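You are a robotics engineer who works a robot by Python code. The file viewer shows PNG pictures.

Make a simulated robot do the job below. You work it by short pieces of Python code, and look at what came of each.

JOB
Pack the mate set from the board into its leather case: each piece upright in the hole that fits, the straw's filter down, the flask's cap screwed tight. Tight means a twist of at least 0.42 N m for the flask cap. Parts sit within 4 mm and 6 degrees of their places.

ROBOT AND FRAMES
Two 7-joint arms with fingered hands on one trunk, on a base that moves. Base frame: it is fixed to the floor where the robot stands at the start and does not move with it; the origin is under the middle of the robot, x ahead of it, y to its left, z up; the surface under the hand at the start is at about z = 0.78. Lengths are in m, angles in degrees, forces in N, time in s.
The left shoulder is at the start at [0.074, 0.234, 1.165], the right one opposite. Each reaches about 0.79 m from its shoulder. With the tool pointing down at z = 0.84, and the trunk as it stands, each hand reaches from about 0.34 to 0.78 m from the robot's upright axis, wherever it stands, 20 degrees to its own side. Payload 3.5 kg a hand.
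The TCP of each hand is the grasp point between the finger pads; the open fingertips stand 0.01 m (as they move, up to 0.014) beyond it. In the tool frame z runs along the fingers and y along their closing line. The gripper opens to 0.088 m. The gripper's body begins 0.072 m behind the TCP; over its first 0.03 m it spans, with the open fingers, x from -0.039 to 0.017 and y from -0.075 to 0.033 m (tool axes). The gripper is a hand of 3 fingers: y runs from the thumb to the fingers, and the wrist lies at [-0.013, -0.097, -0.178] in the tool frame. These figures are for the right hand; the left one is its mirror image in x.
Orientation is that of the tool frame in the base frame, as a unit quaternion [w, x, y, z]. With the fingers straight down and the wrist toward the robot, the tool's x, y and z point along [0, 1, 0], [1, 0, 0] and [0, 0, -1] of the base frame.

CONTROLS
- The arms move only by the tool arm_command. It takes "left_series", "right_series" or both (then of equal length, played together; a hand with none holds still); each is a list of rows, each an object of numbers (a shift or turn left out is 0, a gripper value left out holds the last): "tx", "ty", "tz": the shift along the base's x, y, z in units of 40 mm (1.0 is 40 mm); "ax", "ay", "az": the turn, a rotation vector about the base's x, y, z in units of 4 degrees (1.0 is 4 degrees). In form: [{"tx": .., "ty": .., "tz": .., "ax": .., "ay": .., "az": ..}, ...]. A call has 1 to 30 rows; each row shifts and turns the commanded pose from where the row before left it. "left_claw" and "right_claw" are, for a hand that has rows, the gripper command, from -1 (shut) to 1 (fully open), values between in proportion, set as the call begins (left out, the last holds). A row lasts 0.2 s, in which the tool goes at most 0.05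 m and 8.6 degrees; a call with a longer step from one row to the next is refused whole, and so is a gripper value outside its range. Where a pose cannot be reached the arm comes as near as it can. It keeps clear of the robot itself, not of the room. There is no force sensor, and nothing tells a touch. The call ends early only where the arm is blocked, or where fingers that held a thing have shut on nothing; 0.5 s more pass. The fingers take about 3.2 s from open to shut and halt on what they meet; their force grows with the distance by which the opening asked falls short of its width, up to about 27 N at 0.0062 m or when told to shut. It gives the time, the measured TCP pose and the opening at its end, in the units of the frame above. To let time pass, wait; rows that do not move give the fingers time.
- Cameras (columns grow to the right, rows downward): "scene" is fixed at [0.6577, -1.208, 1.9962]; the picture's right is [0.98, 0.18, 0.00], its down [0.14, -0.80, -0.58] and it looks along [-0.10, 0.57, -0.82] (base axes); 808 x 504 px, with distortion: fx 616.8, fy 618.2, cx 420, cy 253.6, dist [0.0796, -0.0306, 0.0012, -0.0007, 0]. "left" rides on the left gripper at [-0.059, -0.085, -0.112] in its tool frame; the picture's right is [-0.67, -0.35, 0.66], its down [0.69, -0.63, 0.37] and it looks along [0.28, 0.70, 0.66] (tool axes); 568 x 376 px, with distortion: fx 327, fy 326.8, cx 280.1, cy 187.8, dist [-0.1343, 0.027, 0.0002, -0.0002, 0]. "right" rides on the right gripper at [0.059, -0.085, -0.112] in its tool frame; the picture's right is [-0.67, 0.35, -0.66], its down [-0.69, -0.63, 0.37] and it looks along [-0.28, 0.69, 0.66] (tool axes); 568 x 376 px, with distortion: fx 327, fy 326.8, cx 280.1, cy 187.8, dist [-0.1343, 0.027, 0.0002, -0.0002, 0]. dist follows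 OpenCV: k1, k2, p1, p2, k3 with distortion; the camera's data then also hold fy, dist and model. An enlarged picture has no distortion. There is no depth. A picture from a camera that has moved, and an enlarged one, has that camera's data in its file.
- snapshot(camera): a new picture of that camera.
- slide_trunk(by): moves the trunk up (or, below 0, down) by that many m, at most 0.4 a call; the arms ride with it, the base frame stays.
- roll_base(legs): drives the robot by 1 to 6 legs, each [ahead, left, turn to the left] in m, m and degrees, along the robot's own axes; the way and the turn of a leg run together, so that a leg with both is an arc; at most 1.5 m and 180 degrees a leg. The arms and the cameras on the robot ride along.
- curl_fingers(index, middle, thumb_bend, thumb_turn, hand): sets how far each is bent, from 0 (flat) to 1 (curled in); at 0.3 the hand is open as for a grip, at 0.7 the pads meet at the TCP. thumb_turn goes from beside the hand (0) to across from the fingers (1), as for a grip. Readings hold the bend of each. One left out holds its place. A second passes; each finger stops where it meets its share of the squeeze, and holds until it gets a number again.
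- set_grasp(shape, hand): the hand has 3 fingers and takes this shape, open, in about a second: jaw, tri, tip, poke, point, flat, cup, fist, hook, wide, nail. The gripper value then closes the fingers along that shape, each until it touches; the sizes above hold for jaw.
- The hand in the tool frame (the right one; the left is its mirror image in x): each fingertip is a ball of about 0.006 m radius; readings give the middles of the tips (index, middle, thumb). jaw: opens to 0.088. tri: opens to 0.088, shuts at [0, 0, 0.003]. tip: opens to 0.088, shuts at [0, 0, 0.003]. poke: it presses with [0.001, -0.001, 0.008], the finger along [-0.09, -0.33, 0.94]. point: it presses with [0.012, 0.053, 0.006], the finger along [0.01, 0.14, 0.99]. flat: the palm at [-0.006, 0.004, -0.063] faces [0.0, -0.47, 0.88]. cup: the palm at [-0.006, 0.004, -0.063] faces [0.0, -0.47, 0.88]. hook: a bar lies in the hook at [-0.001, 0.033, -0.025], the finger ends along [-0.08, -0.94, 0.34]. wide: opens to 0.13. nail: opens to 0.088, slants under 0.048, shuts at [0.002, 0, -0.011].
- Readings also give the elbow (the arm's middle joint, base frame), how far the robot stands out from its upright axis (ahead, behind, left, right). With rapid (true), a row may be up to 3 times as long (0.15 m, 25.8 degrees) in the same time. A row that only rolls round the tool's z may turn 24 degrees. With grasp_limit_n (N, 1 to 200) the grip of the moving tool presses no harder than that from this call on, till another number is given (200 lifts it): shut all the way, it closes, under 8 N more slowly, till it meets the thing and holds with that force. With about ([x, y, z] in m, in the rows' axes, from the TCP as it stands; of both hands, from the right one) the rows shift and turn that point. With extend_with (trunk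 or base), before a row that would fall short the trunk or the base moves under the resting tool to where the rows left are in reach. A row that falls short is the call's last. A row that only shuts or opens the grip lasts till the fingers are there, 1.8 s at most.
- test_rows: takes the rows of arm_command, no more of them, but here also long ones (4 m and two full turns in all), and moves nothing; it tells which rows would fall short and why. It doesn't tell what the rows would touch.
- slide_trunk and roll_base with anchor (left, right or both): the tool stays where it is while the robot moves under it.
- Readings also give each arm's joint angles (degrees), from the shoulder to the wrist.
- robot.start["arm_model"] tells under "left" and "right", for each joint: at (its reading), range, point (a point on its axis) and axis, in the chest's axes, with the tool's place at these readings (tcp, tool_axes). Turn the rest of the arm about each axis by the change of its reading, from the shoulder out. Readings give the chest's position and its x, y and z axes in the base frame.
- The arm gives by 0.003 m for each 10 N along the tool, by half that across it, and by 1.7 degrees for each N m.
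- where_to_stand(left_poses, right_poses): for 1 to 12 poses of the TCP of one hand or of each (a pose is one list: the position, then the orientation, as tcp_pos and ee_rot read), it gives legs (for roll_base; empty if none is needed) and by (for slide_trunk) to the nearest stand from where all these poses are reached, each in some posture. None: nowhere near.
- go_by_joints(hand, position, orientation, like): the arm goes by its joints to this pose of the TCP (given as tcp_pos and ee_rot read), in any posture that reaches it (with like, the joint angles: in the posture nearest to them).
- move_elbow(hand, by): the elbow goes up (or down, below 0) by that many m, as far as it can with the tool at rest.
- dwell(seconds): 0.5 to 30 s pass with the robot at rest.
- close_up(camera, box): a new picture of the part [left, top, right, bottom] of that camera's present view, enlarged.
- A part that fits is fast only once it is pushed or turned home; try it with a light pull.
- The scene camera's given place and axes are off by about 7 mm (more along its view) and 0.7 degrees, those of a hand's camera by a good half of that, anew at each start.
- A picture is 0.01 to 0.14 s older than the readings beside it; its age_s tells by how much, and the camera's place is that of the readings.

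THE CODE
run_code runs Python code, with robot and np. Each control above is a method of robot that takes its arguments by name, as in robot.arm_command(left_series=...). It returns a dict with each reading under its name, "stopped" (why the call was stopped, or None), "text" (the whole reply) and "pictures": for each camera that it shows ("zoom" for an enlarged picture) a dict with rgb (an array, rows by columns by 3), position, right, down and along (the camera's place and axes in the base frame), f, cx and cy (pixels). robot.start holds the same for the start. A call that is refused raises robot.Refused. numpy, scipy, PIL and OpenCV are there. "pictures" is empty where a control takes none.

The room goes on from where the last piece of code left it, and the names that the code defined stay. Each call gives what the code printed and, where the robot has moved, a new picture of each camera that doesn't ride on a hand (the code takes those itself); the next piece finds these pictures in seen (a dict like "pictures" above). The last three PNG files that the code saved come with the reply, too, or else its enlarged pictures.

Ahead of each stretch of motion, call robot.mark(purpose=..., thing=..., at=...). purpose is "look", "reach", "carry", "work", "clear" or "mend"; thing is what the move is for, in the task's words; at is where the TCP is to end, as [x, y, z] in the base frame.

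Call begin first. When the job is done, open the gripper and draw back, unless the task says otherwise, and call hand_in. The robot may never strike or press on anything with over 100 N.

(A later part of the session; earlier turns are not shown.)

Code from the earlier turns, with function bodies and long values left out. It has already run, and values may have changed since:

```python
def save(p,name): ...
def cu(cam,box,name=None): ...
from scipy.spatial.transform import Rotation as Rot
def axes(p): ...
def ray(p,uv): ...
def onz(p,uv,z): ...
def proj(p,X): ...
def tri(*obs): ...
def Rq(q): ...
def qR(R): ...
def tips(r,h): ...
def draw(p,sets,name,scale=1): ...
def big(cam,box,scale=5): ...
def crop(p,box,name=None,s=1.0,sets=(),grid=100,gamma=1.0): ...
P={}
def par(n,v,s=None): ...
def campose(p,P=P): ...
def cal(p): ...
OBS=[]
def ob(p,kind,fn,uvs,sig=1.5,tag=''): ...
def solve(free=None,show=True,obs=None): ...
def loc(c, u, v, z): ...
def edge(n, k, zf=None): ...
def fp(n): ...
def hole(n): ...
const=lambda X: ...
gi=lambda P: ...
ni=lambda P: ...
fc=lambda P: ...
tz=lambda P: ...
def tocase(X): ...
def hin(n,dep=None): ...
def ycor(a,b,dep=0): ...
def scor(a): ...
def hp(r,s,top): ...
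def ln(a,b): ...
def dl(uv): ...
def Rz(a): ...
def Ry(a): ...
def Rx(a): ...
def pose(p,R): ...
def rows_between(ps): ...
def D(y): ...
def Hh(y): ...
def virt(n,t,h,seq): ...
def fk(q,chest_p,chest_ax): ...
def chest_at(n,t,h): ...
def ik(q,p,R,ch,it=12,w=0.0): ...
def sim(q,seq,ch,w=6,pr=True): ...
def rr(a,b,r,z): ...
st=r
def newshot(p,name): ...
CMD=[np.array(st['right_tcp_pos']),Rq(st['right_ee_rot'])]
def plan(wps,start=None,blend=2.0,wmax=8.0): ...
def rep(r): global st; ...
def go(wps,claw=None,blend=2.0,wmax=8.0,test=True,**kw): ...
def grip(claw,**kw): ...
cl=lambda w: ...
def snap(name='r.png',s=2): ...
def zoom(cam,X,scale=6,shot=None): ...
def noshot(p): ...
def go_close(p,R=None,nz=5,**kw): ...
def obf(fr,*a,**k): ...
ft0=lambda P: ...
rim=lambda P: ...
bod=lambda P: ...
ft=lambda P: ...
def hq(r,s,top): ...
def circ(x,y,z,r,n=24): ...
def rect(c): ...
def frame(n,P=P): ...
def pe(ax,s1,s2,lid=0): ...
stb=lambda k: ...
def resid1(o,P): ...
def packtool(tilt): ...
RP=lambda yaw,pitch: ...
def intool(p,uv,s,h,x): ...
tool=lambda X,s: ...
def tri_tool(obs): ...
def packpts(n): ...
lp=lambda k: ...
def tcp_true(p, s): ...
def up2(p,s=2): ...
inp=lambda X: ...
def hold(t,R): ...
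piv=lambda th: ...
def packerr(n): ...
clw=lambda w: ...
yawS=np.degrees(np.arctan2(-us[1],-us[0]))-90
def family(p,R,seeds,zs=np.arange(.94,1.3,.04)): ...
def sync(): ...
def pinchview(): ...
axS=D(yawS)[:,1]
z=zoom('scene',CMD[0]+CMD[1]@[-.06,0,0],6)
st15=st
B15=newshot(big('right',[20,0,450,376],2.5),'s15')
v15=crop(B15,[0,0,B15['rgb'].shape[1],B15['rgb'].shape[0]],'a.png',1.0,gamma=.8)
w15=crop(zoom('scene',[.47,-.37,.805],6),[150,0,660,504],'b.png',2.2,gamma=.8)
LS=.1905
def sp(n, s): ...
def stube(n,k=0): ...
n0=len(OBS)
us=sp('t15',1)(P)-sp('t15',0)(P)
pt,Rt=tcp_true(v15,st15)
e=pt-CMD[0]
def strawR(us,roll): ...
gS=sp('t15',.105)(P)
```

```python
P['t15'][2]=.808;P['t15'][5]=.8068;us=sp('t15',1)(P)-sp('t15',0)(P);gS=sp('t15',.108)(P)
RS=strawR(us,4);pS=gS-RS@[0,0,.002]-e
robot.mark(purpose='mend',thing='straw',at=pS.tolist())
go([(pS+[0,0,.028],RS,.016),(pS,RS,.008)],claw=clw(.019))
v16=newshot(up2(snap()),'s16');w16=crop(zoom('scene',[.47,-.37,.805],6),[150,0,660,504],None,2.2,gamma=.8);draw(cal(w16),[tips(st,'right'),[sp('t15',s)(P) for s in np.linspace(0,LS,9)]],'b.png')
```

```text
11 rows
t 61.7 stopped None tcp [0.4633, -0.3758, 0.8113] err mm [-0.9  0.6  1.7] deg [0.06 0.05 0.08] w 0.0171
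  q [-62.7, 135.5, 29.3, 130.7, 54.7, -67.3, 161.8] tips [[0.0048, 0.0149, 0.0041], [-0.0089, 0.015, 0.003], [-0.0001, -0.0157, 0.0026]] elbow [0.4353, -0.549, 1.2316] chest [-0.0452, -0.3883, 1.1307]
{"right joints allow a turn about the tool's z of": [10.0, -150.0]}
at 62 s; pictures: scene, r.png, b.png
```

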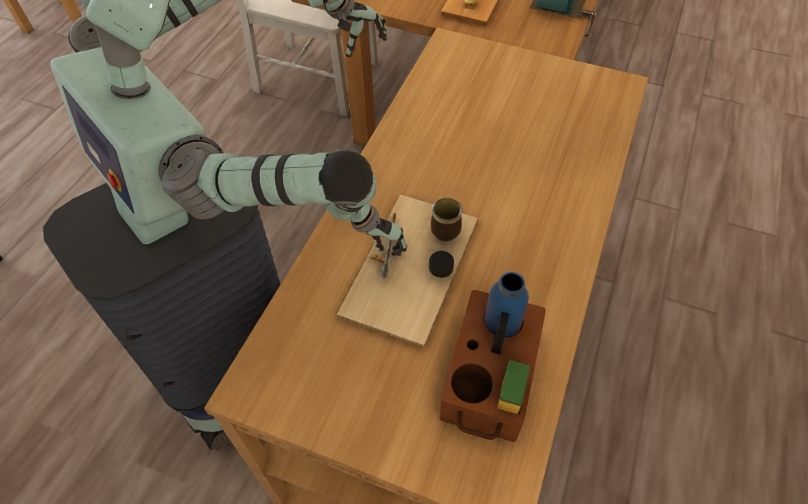

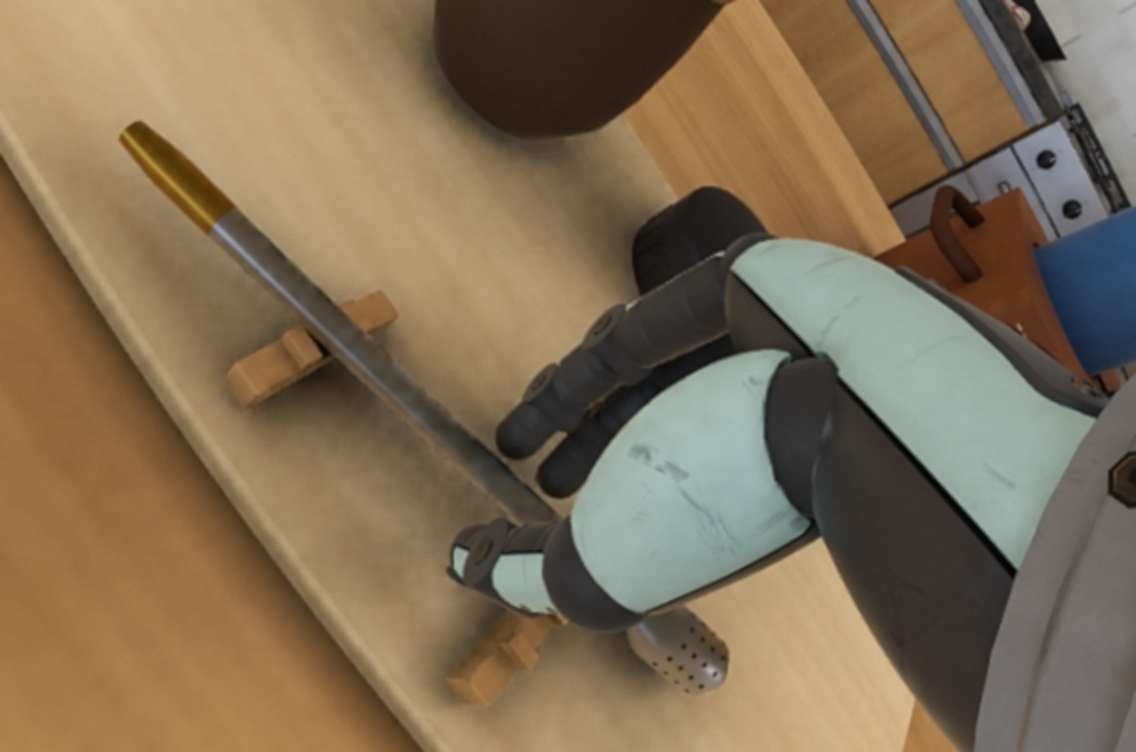

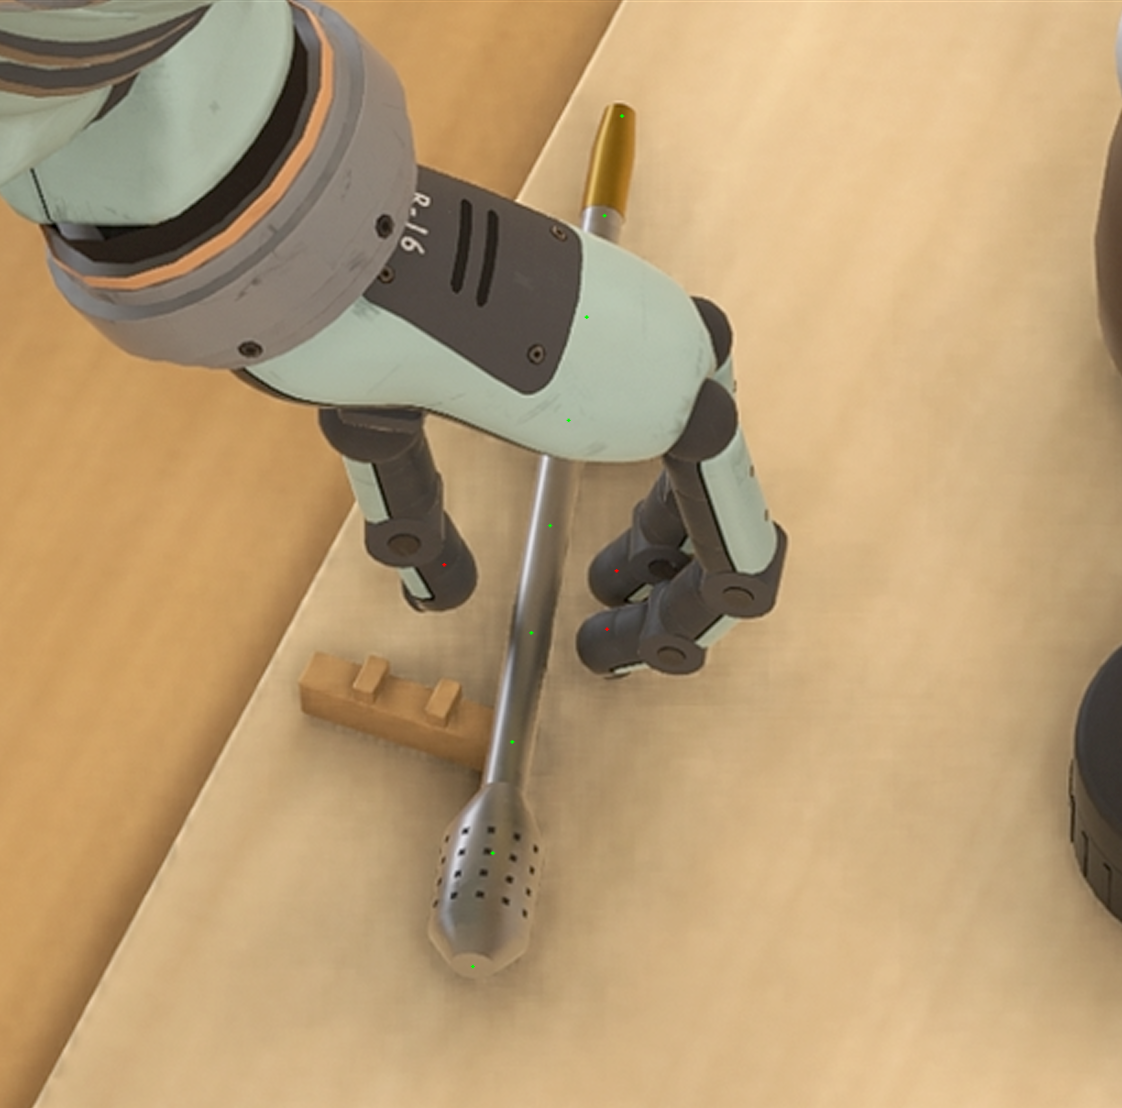

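```python
n0=len(OBS)
ob(v16,'pt',sp('t15',0),(131,131),1.5);ob(v16,'pt',sp('t15',.025),(222,220),1.5);ob(v16,'tube',stube('t15'),[(235,208),(209,232),(553,510),(520,519)],1.5)
ob(w16,'pt',sp('t15',LS),(472,965),3);ob(w16,'pt',sp('t15',0),(620,109),3);ob(w16,'tube',stube('t15'),[(582,212),(623,219),(483,783),(525,788)],2)
ob(v16,'line',edge('board','f'),[(625,113),(678,198)],1.5);ob(v16,'line',edge('table','f'),[(761,2),(906,237)],1.5);ob(v16,'line',edge('board','n',tz),[(2,158),(423,750)],4)
par('ti',tips(st,'right')[0]);par('tm',tips(st,'right')[1])
ob(v16,'pt',fp('ti'),(517,438),1.5);ob(v16,'pt',fp('tm'),(558,477),1.5);ob(w16,'pt',fp('ti'),(617,577),3);ob(w16,'pt',fp('tm'),(605,645),3)
solve(free=['t15','s16','ti','tm'],obs=OBS[n0:]);del OBS[n0:]
pt,Rt=tcp_true(v16,st)
for X in[sp('t15',s)(P) for s in(.05,.108,.16)]+[P.pop('ti'),P.pop('tm')]:print((X-pt)@Rt)
```

```text
cost 4.391368996142427 68
t15 [ 0.4593 -0.2674  0.8087  0.4689 -0.4603  0.8064] +- [0.0002 0.0005 0.0007 0.0025 0.0499 0.0011]
s16 [ 0.0006 -0.0001  0.0002 -0.0004 -0.0002  0.0003] +- [0.0005 0.0004 0.0005 0.0015 0.0014 0.0016]
ti [ 0.478  -0.3713  0.8057] +- [0.0004 0.0005 0.0007]
tm [ 0.4787 -0.3862  0.8055] +- [0.0004 0.0005 0.0007]
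[0.0588 0.0012 0.0038]
[0.0008 0.0013 0.004 ]
[-0.0512  0.0013  0.0042]
[0.0041 0.0149 0.0048]
[-0.0108  0.0149  0.0049]
at 62 s; pictures: none, as the robot has not moved
```

```python
go_close(CMD[0]+CMD[1]@[0,.001,.0012],nz=11,grasp_limit_n=6);print(st['right_bend'])
snap();crop(zoom('scene',[.47,-.37,.805],6),[150,0,660,504],'b.png',2.2,gamma=.8);
```

```text
t 64.1 stopped None tcp [0.4652, -0.3765, 0.8086] err mm [ 0.1 -0.2  0.2] deg [0.06 0.05 0.08] w 0.001
  q [-63.1, 135.8, 29.4, 130.2, 54.4, -66.9, 161.9] tips [[0.0047, 0.0039, 0.0034], [-0.0088, 0.0051, 0.0025], [-0.0002, -0.0034, 0.0012]] elbow [0.4319, -0.5434, 1.2352] chest [-0.0451, -0.3883, 1.1307]
{"right joints allow a turn about the tool's z of": [10.0, -150.0]}
[0.71, 0.71, 0.72, 1.0]
at 64 s; pictures: scene, r.png, b.png
```

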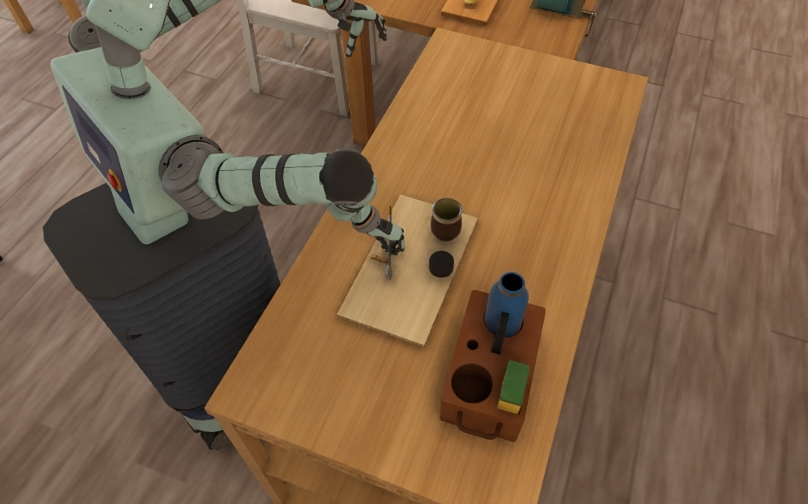

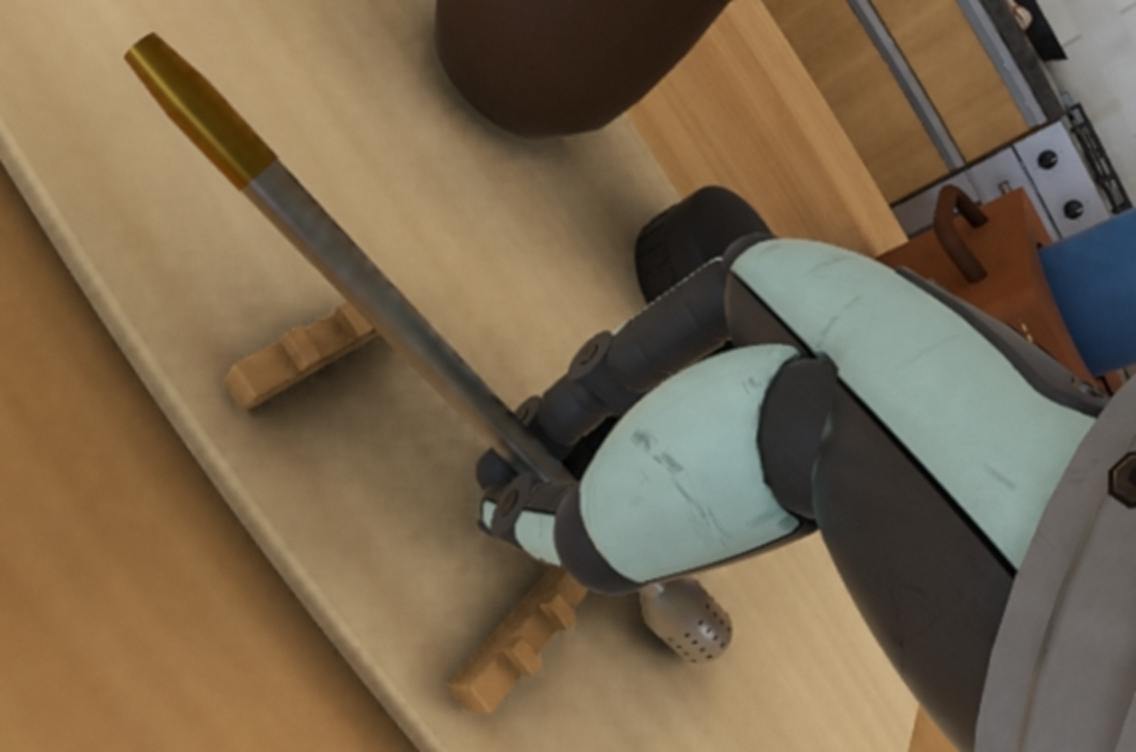

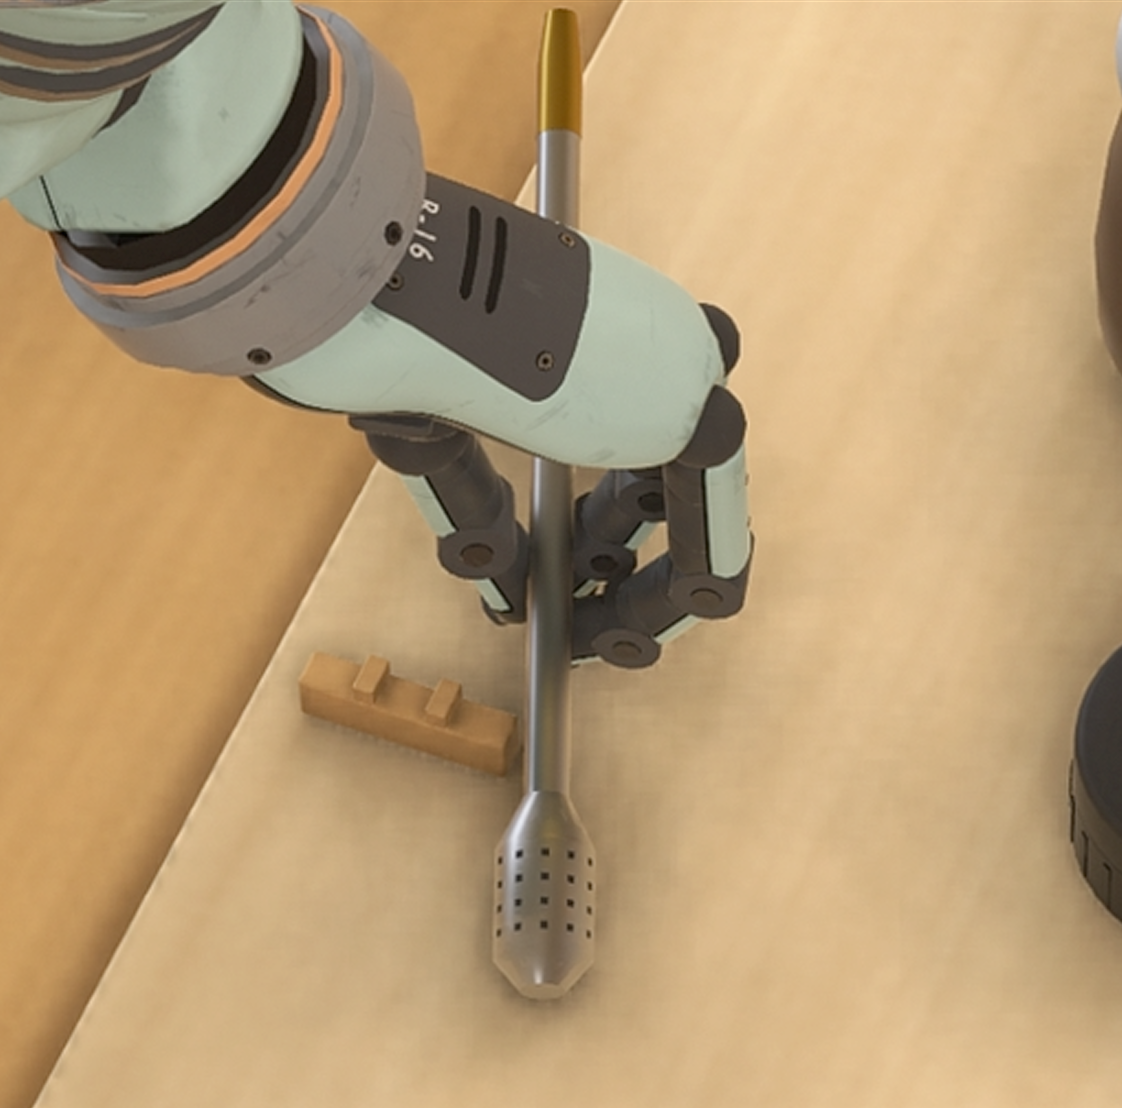

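```python
v17=newshot(up2(snap(name='/tmp/x.png')),'s17');w17=crop(zoom('scene',[.47,-.37,.805],6),[150,0,660,504],None,2.2,gamma=.8)
n0=len(OBS);par('t17',[.45,-.27,.84,.48,-.46,.80],[1,1,1,.05,.05,.05])
ob(v17,'pt',sp('t17',0),(139,46),1.5);ob(v17,'pt',sp('t17',.025),(259,174),1.5);ob(v17,'tube',stube('t17'),[(277,159),(241,189),(515,413),(494,443)],1.5)
ob(w17,'pt',sp('t17',LS),(544,990),3);ob(w17,'pt',sp('t17',0),(560,12),3);ob(w17,'tube',stube('t17'),[(538,135),(580,135),(527,790),(569,792)],2)
ob(v17,'line',edge('board','f'),[(627,113),(680,198)],1.5);ob(v17,'line',edge('table','f'),[(761,2),(907,237)],1.5)
solve(free=['t17','s17'],obs=OBS[n0:]);del OBS[n0:]
pt,Rt=tcp_true(v17,st)
for s in(0,.105,LS):X=sp('t17',s)(P);print(X,(X-pt)@Rt)
for n,uv,x in[('dip',(626,648),-.017),('pip',(706,596),-.019),('mcp',(712,420),-.017),('IP',(477,553),-.008),('tMCP',(412,440),0)]:print(n,intool(w17,uv,st,'right',x))
```

```text
cost 1.7262899589667624 48
s17 [ 0.0005 -0.0001  0.      0.0001  0.0005  0.0005] +- [0.0005 0.0004 0.0006 0.0016 0.0014 0.0016]
t17 [ 0.4501 -0.274   0.8429  0.4816 -0.4599  0.8007] +- [0.0003 0.0005 0.0007 0.0081 0.048  0.011 ]
[ 0.4501 -0.274   0.8429] [ 0.1038 -0.0126 -0.0323]
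[ 0.4672 -0.375   0.8199] [ 0.0018  0.001  -0.011 ]
[ 0.4811 -0.4572  0.8013] [-0.0811  0.0122  0.0063]
dip [-0.017   0.0173 -0.0074]
pip [-0.019   0.0307 -0.0296]
mcp [-0.017   0.0287 -0.0788]
IP [-0.008  -0.011  -0.0173]
tMCP [ 0.     -0.0244 -0.0374]
at 64 s; pictures: x.png
```

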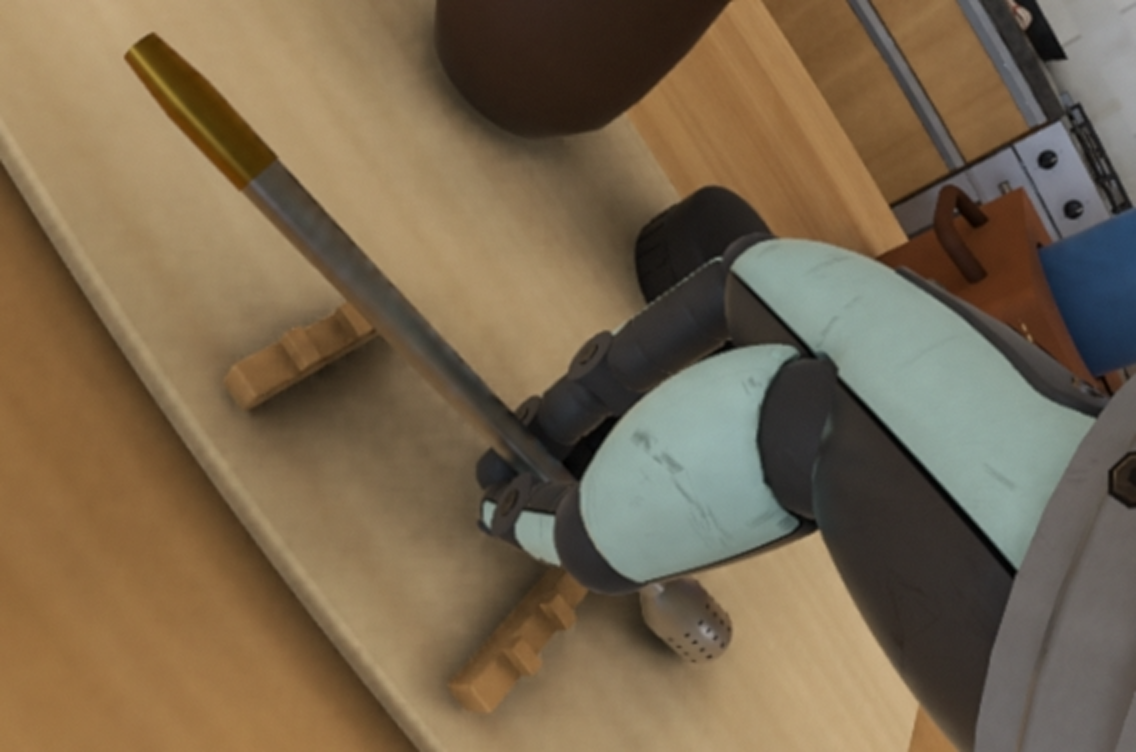

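```python
robot.mark(purpose='mend',thing='straw',at=(CMD[0]+[0,.01,.115]).tolist())
rep(robot.curl_fingers(index=0.695,middle=0.58,thumb_bend=0.695,hand='right'));print(st['right_bend'],st['right_shape'])
snap();crop(zoom('scene',[.47,-.37,.805],6),[150,0,660,504],'b.png',2.2,gamma=.8);
```

```text
t 65.4 stopped None tcp [0.4652, -0.3765, 0.8086] err mm [ 0.1 -0.2  0.2] deg [0.06 0.05 0.08] w 0.0
  q [-63.1, 135.8, 29.4, 130.2, 54.4, -66.9, 161.9] tips [[0.005, 0.0044, 0.0031], [-0.0083, 0.0103, 0.0022], [-0.0001, -0.0074, 0.002]] elbow [0.4319, -0.5434, 1.2352] chest [-0.0451, -0.3883, 1.1307]
[0.7, 0.66, 0.69, 1.0] fingers
at 65 s; pictures: scene, r.png, b.png
```

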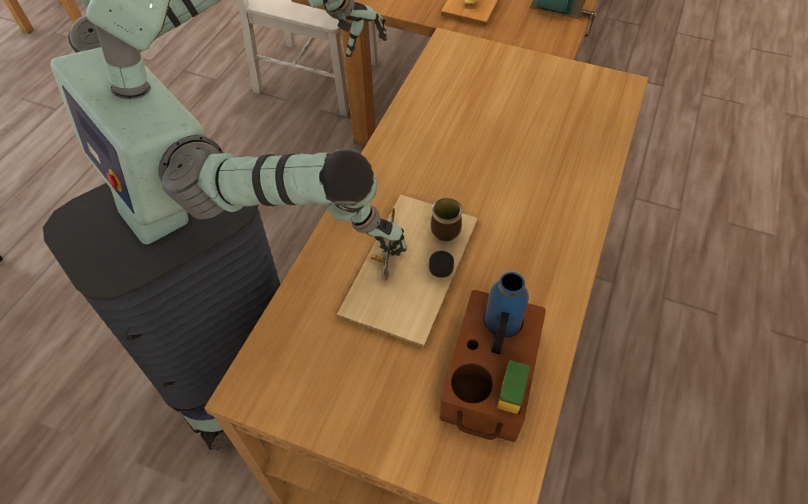

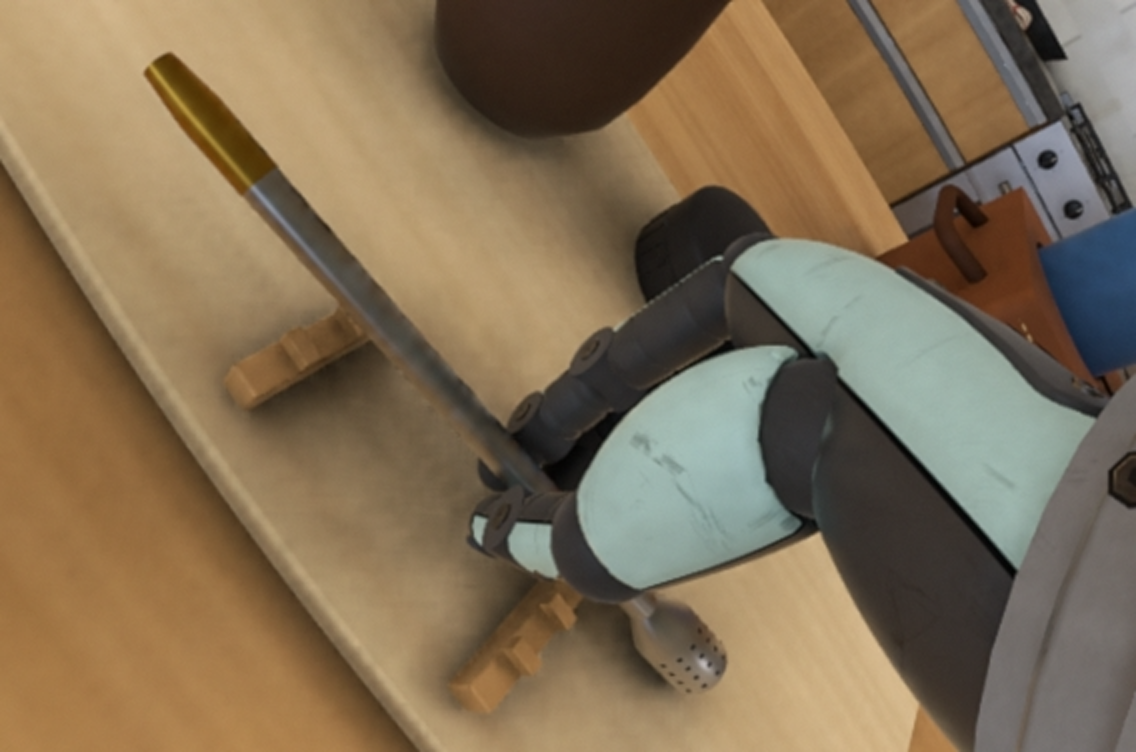

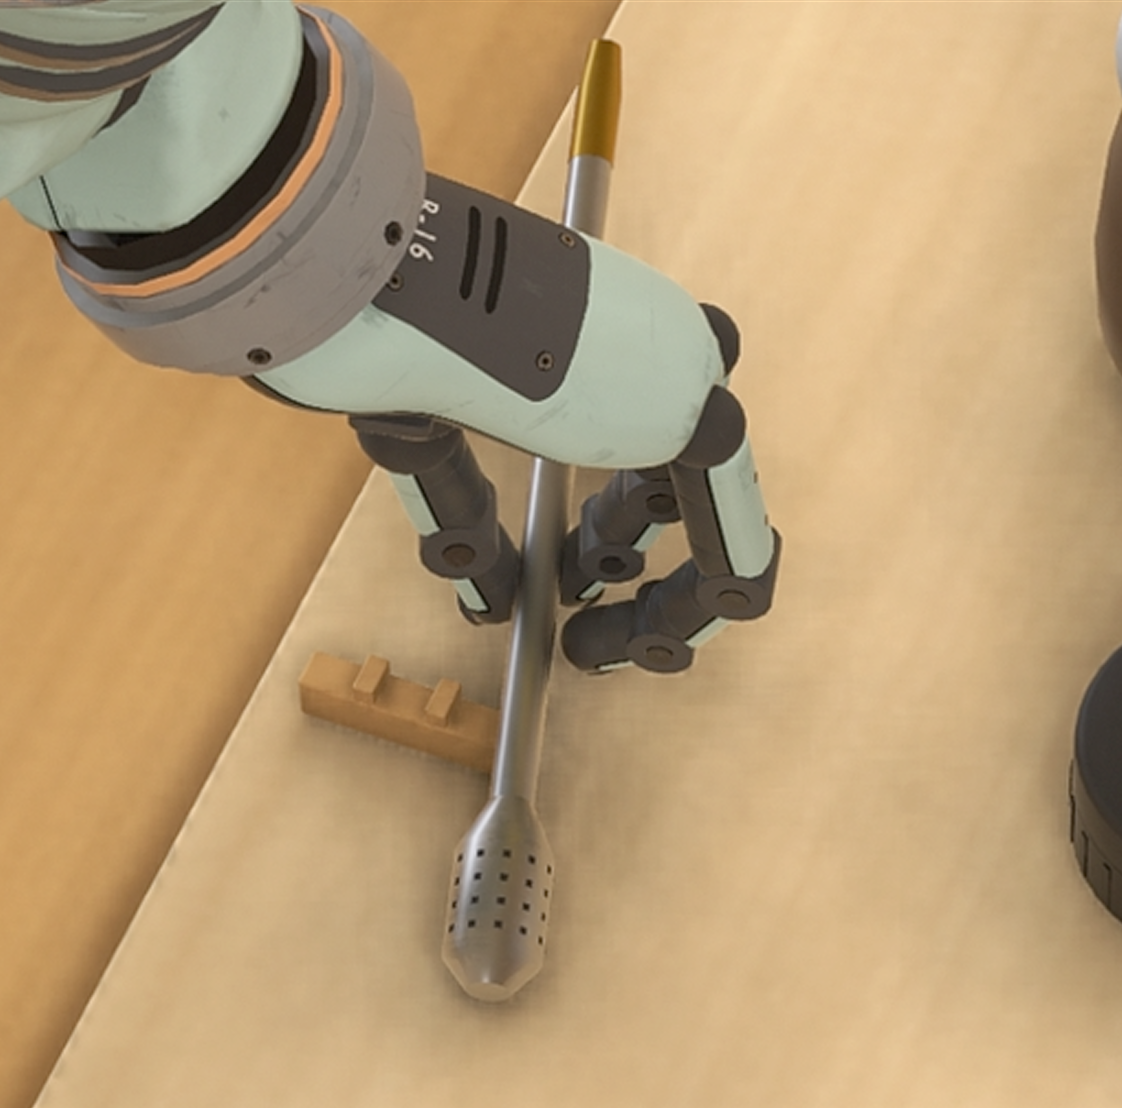

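```python
go([(CMD[0]+[0,.004,.062],CMD[1],.008)],blend=2);print(st['right_bend'])
v18=newshot(up2(snap()),'s18');w18=crop(zoom('scene',[.47,-.39,.85],6),[150,0,660,504],'b.png',2.2,gamma=.8)
```

```text
10 rows
t 67.8 stopped None tcp [0.4639, -0.3722, 0.8707] err mm [-1.2  0.1  0.3] deg [0.06 0.05 0.08] w 0.0
  q [-45.2, 125.3, 26.3, 136.3, 69.5, -73.7, 148.5] tips [[0.005, 0.0044, 0.0031], [-0.0093, 0.0208, 0.0033], [-0.0001, -0.0074, 0.002]] elbow [0.4234, -0.5985, 1.2516] chest [-0.0448, -0.3902, 1.1291]
{"right joints allow a turn about the tool's z of": [30.0, -60.0]}
[0.7, 0.57, 0.68, 1.0]
at 68 s; pictures: scene, r.png, b.png
```

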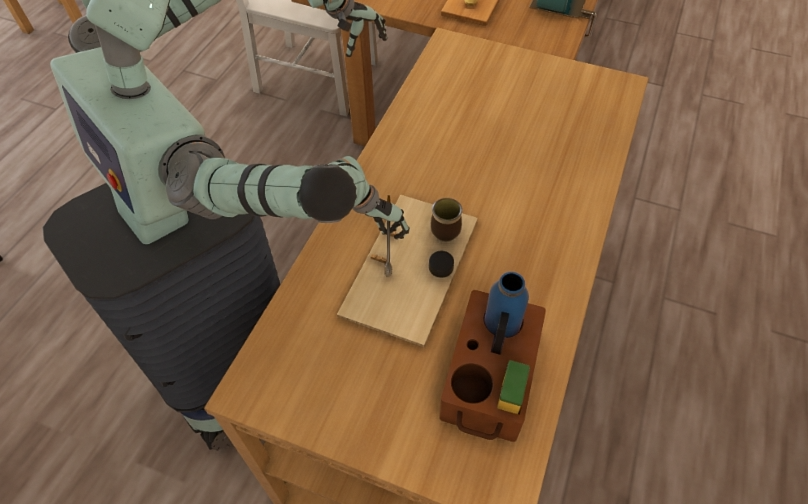

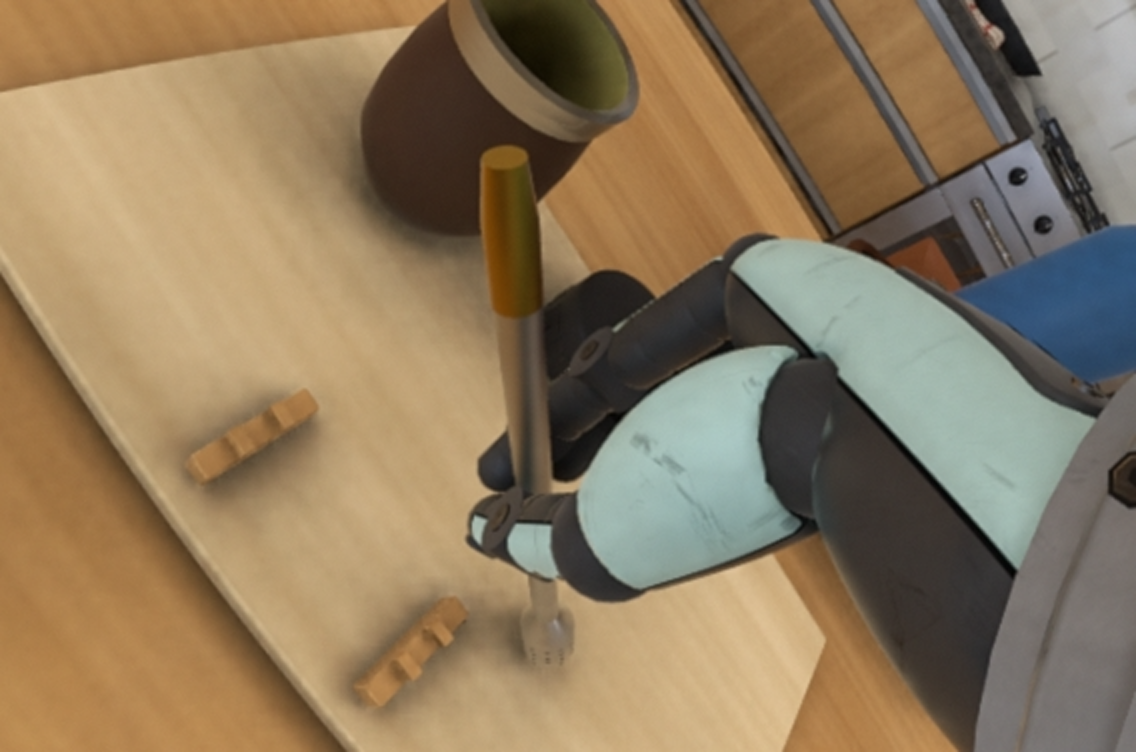

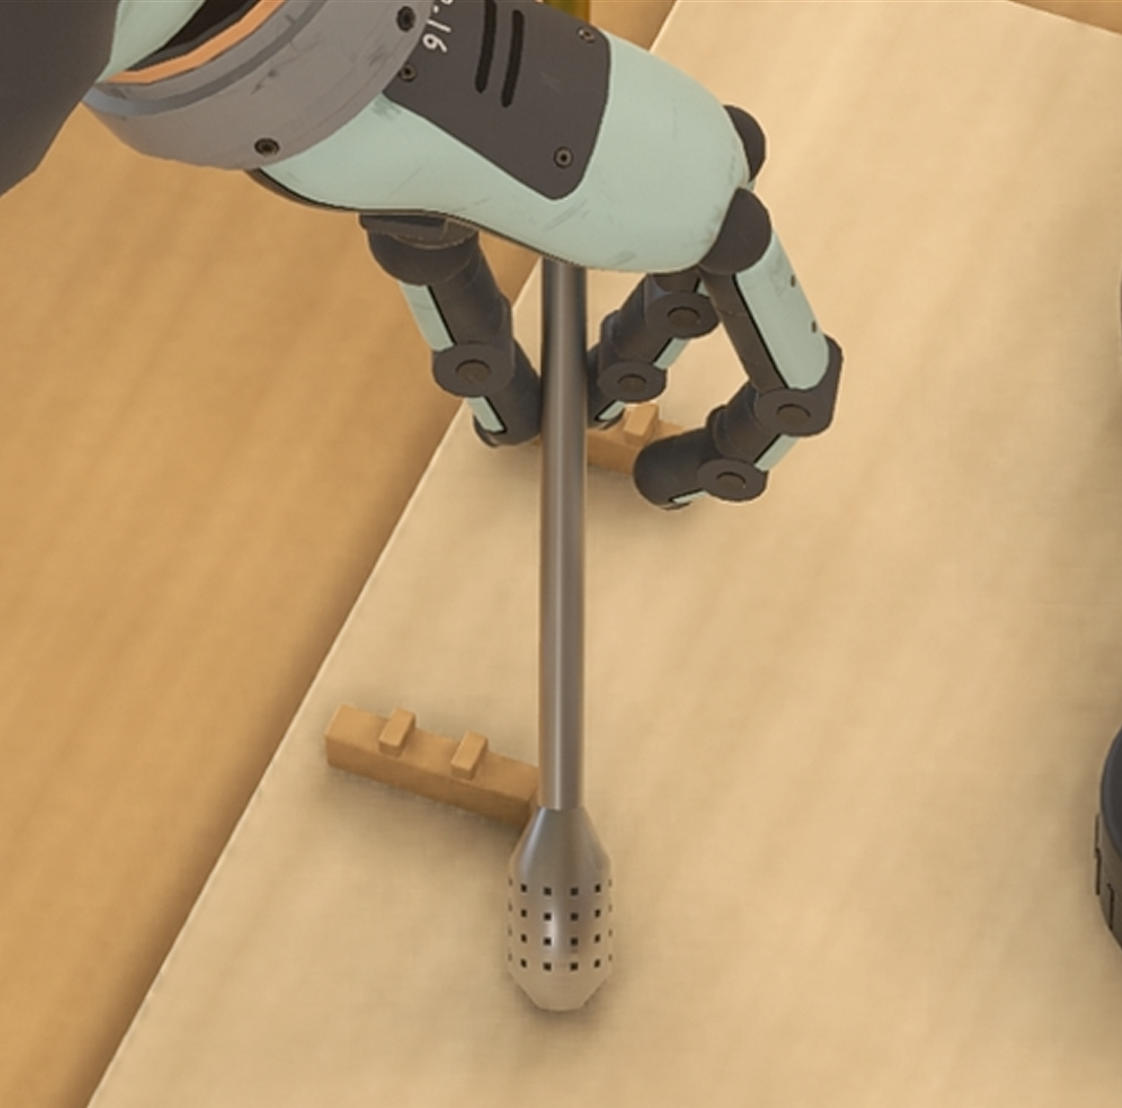

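```python
n0=len(OBS);par('t18',[.455,-.32,.93,.478,-.452,.796],[1,1,1,.05,.05,.001])
ob(v18,'pt',sp('t18',0),(505,156),1.5);ob(v18,'tube',stube('t18'),[(496,318),(543,310),(528,585),(557,590)],1.5)
ob(w18,'pt',sp('t18',LS),(559,1006),4);ob(w18,'tube',stube('t18'),[(543,270),(587,275),(539,803),(583,803)],2)
ob(v18,'line',edge('board','f'),[(547,207),(589,271),(822,632)],1.5);ob(v18,'line',edge('board','l'),[(2,92),(412,27)],1.5);ob(v18,'line',edge('board','r'),[(824,643),(784,748)],1.5)
solve(free=['t18','s18'],obs=OBS[n0:]);del OBS[n0:]
pt,Rt=tcp_true(v18,st)
for s in(0,.075,LS):X=sp('t18',s)(P);print(X,(X-pt)@Rt)
Fe=sp('t18',LS)(P);Rn=D(8);a=np.radians(73)
pn=Fe+Rn[:,0]*(.152*np.cos(a)+.005)+[0,0,.152*np.sin(a)+.001];print(pn)
go([(pn,Rn,.008)],blend=2)
v19=newshot(up2(snap()),'s19');w19=crop(zoom('scene',[.47,-.42,.89],6),[150,0,660,504],'b.png',2.2,gamma=.8)
```

```text
cost 3.3582925837106803 45
s18 [ 0.001  -0.     -0.      0.0002  0.0021 -0.0003] +- [0.0005 0.0005 0.0006 0.0014 0.0014 0.0015]
t18 [ 0.4583 -0.3196  0.9363  0.4767 -0.4459  0.796 ] +- [0.0004 0.0005 0.0005 0.0003 0.0013 0.001 ]
[ 0.4583 -0.3196  0.9363] [ 0.054  -0.008  -0.0641]
[ 0.4656 -0.3695  0.8808] [ 0.0035  0.0007 -0.0093]
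[ 0.4768 -0.4464  0.7954] [-0.0744  0.0139  0.0749]
[ 0.4699 -0.3975  0.9417]
12 rows
t 70.4 stopped None tcp [0.4703, -0.3972, 0.9431] err mm [0.4 0.3 1.4] deg [-0.17  0.15  0.11] w 0.0003
  q [-32.1, 98.2, 34.6, 143.3, 84.0, -98.2, 128.1] tips [[0.0051, 0.007, 0.0036], [-0.0093, 0.0208, 0.0033], [-0.0001, -0.0074, 0.002]] elbow [0.3926, -0.7024, 1.1808] chest [-0.0449, -0.3905, 1.1291]
{"right joints allow a turn about the tool's z of": [40.0, -150.0]}
at 70 s; pictures: scene, r.png, b.png
```

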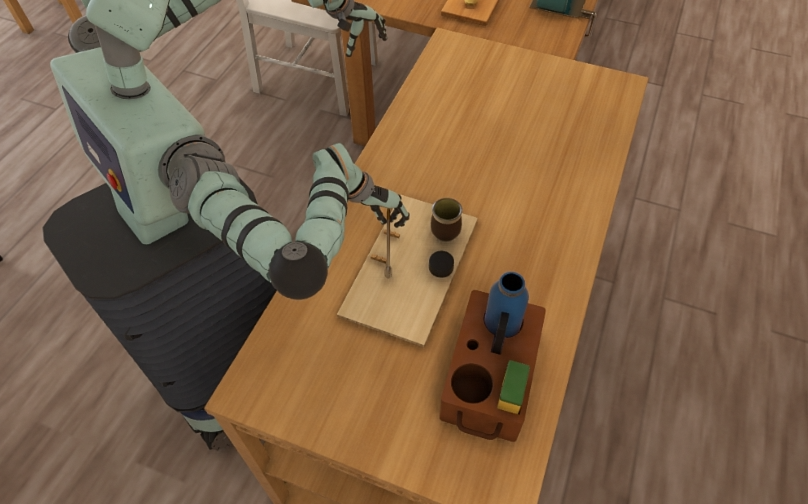

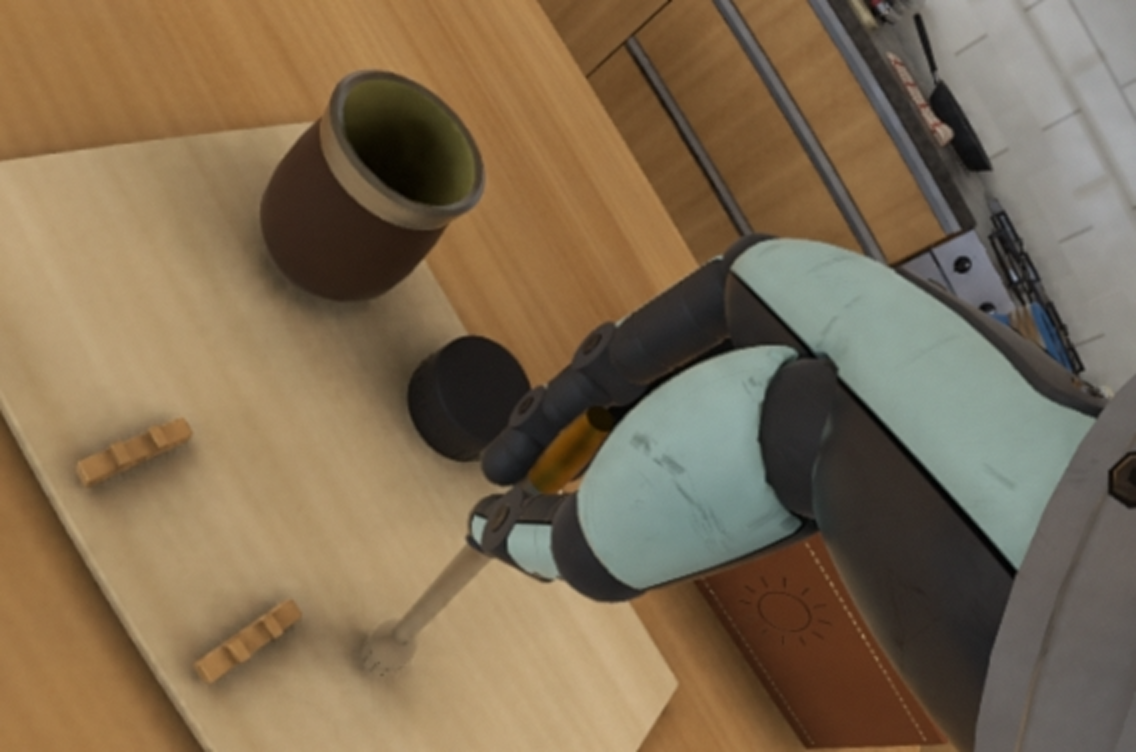

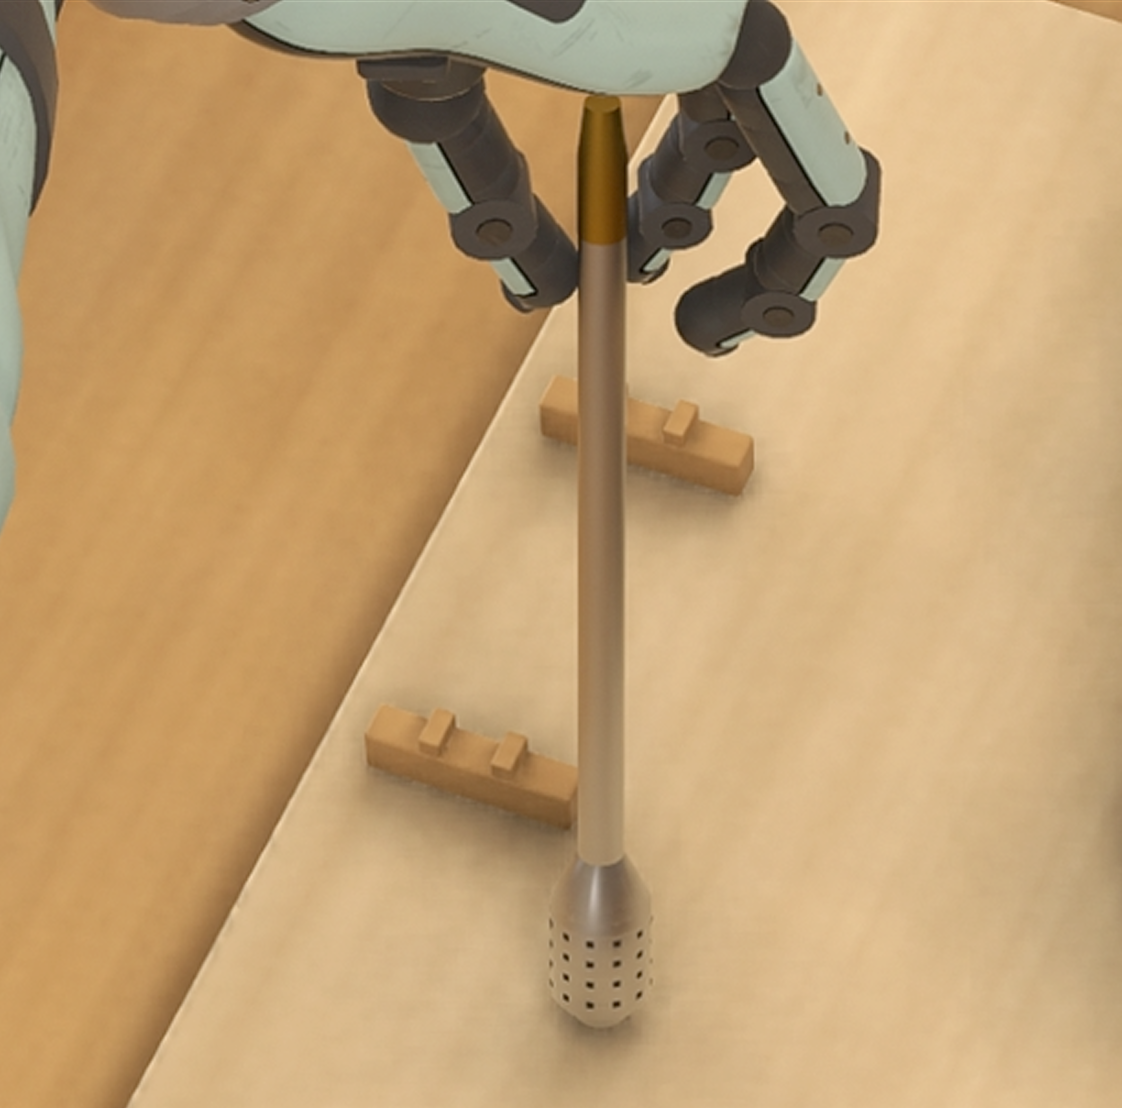

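```python
n0=len(OBS);par('t19',[.47,-.39,.977,.477,-.446,.795],[1,1,1,.05,.05,.001])
ob(v19,'pt',sp('t19',0),(602,418),2);ob(v19,'tube',stube('t19'),[(466,544),(491,559),(398,623),(414,637)],1.5)
ob(w19,'pt',sp('t19',0),(602,104),2);ob(w19,'pt',sp('t19',LS),(600,1016),5);ob(w19,'tube',stube('t19'),[(579,310),(626,310),(578,855),(623,855)],2)
ob(v19,'line',edge('board','f'),[(426,262),(468,333),(674,678)],1.5);ob(v19,'line',edge('board','l'),[(2,162),(310,122)],1.5);ob(v19,'line',edge('board','r'),[(676,688),(637,749)],1.5);ob(v19,'circ',gi,[(341,112),(372,77),(475,172),(440,205)],1.5)
solve(free=['t19','s19'],obs=OBS[n0:]);del OBS[n0:]
pt,Rt=tcp_true(v19,st)
for s in(0,.03,.04,LS):X=sp('t19',s)(P);print(X,(X-pt)@Rt)
```

```text
cost 3.4310606961124224 52
s19 [ 0.0007 -0.0001  0.      0.      0.0011  0.0001] +- [0.0005 0.0004 0.0005 0.0013 0.0014 0.0014]
t19 [ 0.4724 -0.3905  0.9755  0.4772 -0.4473  0.795 ] +- [0.0002 0.0004 0.0005 0.0003 0.0007 0.001 ]
[ 0.4724 -0.3905  0.9755] [ 0.0067  0.0025 -0.0319]
[ 0.4731 -0.3995  0.9469] [-0.0022  0.0021 -0.0032]
[ 0.4734 -0.4025  0.9373] [-0.0052  0.0019  0.0063]
[ 0.4772 -0.4476  0.7938] [-0.05   -0.0003  0.15  ]
at 70 s; pictures: none, as the robot has not moved
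```

```python
rep(robot.curl_fingers(index=0.7,middle=0.7,thumb_bend=0.7,hand='right'));print(st['right_bend'])
rep(robot.dwell(seconds=2.0));print(st['right_bend'])
snap();crop(zoom('scene',[.47,-.42,.89],6),[150,0,660,504],'b.png',2.2,gamma=.8);
```

```text
t 71.7 stopped None tcp [0.4704, -0.3972, 0.9431] err mm [0.5 0.3 1.4] deg [-0.17  0.15  0.11] w 0.0001
  q [-32.1, 98.3, 34.5, 143.3, 83.9, -98.2, 128.1] tips [[0.0059, 0.0062, 0.003], [-0.0105, 0.0136, 0.0035], [-0.0001, -0.0066, 0.002]] elbow [0.3903, -0.7032, 1.1805] chest [-0.0449, -0.3906, 1.1291]
[0.7, 0.62, 0.69, 1.0]
t 73.7 stopped None tcp [0.4704, -0.3972, 0.9432] err mm [0.5 0.3 1.5] deg [-0.25  0.06  0.11] w 0.0001
  q [-32.1, 98.3, 34.6, 143.3, 84.0, -98.2, 128.1] tips [[0.0059, 0.0062, 0.003], [-0.0085, 0.0089, 0.0052], [-0.0001, -0.0063, 0.0034]] elbow [0.3903, -0.7032, 1.1805] chest [-0.045, -0.3905, 1.1291]
[0.7, 0.66, 0.7, 1.0]
at 74 s; pictures: scene, r.png, b.png
```

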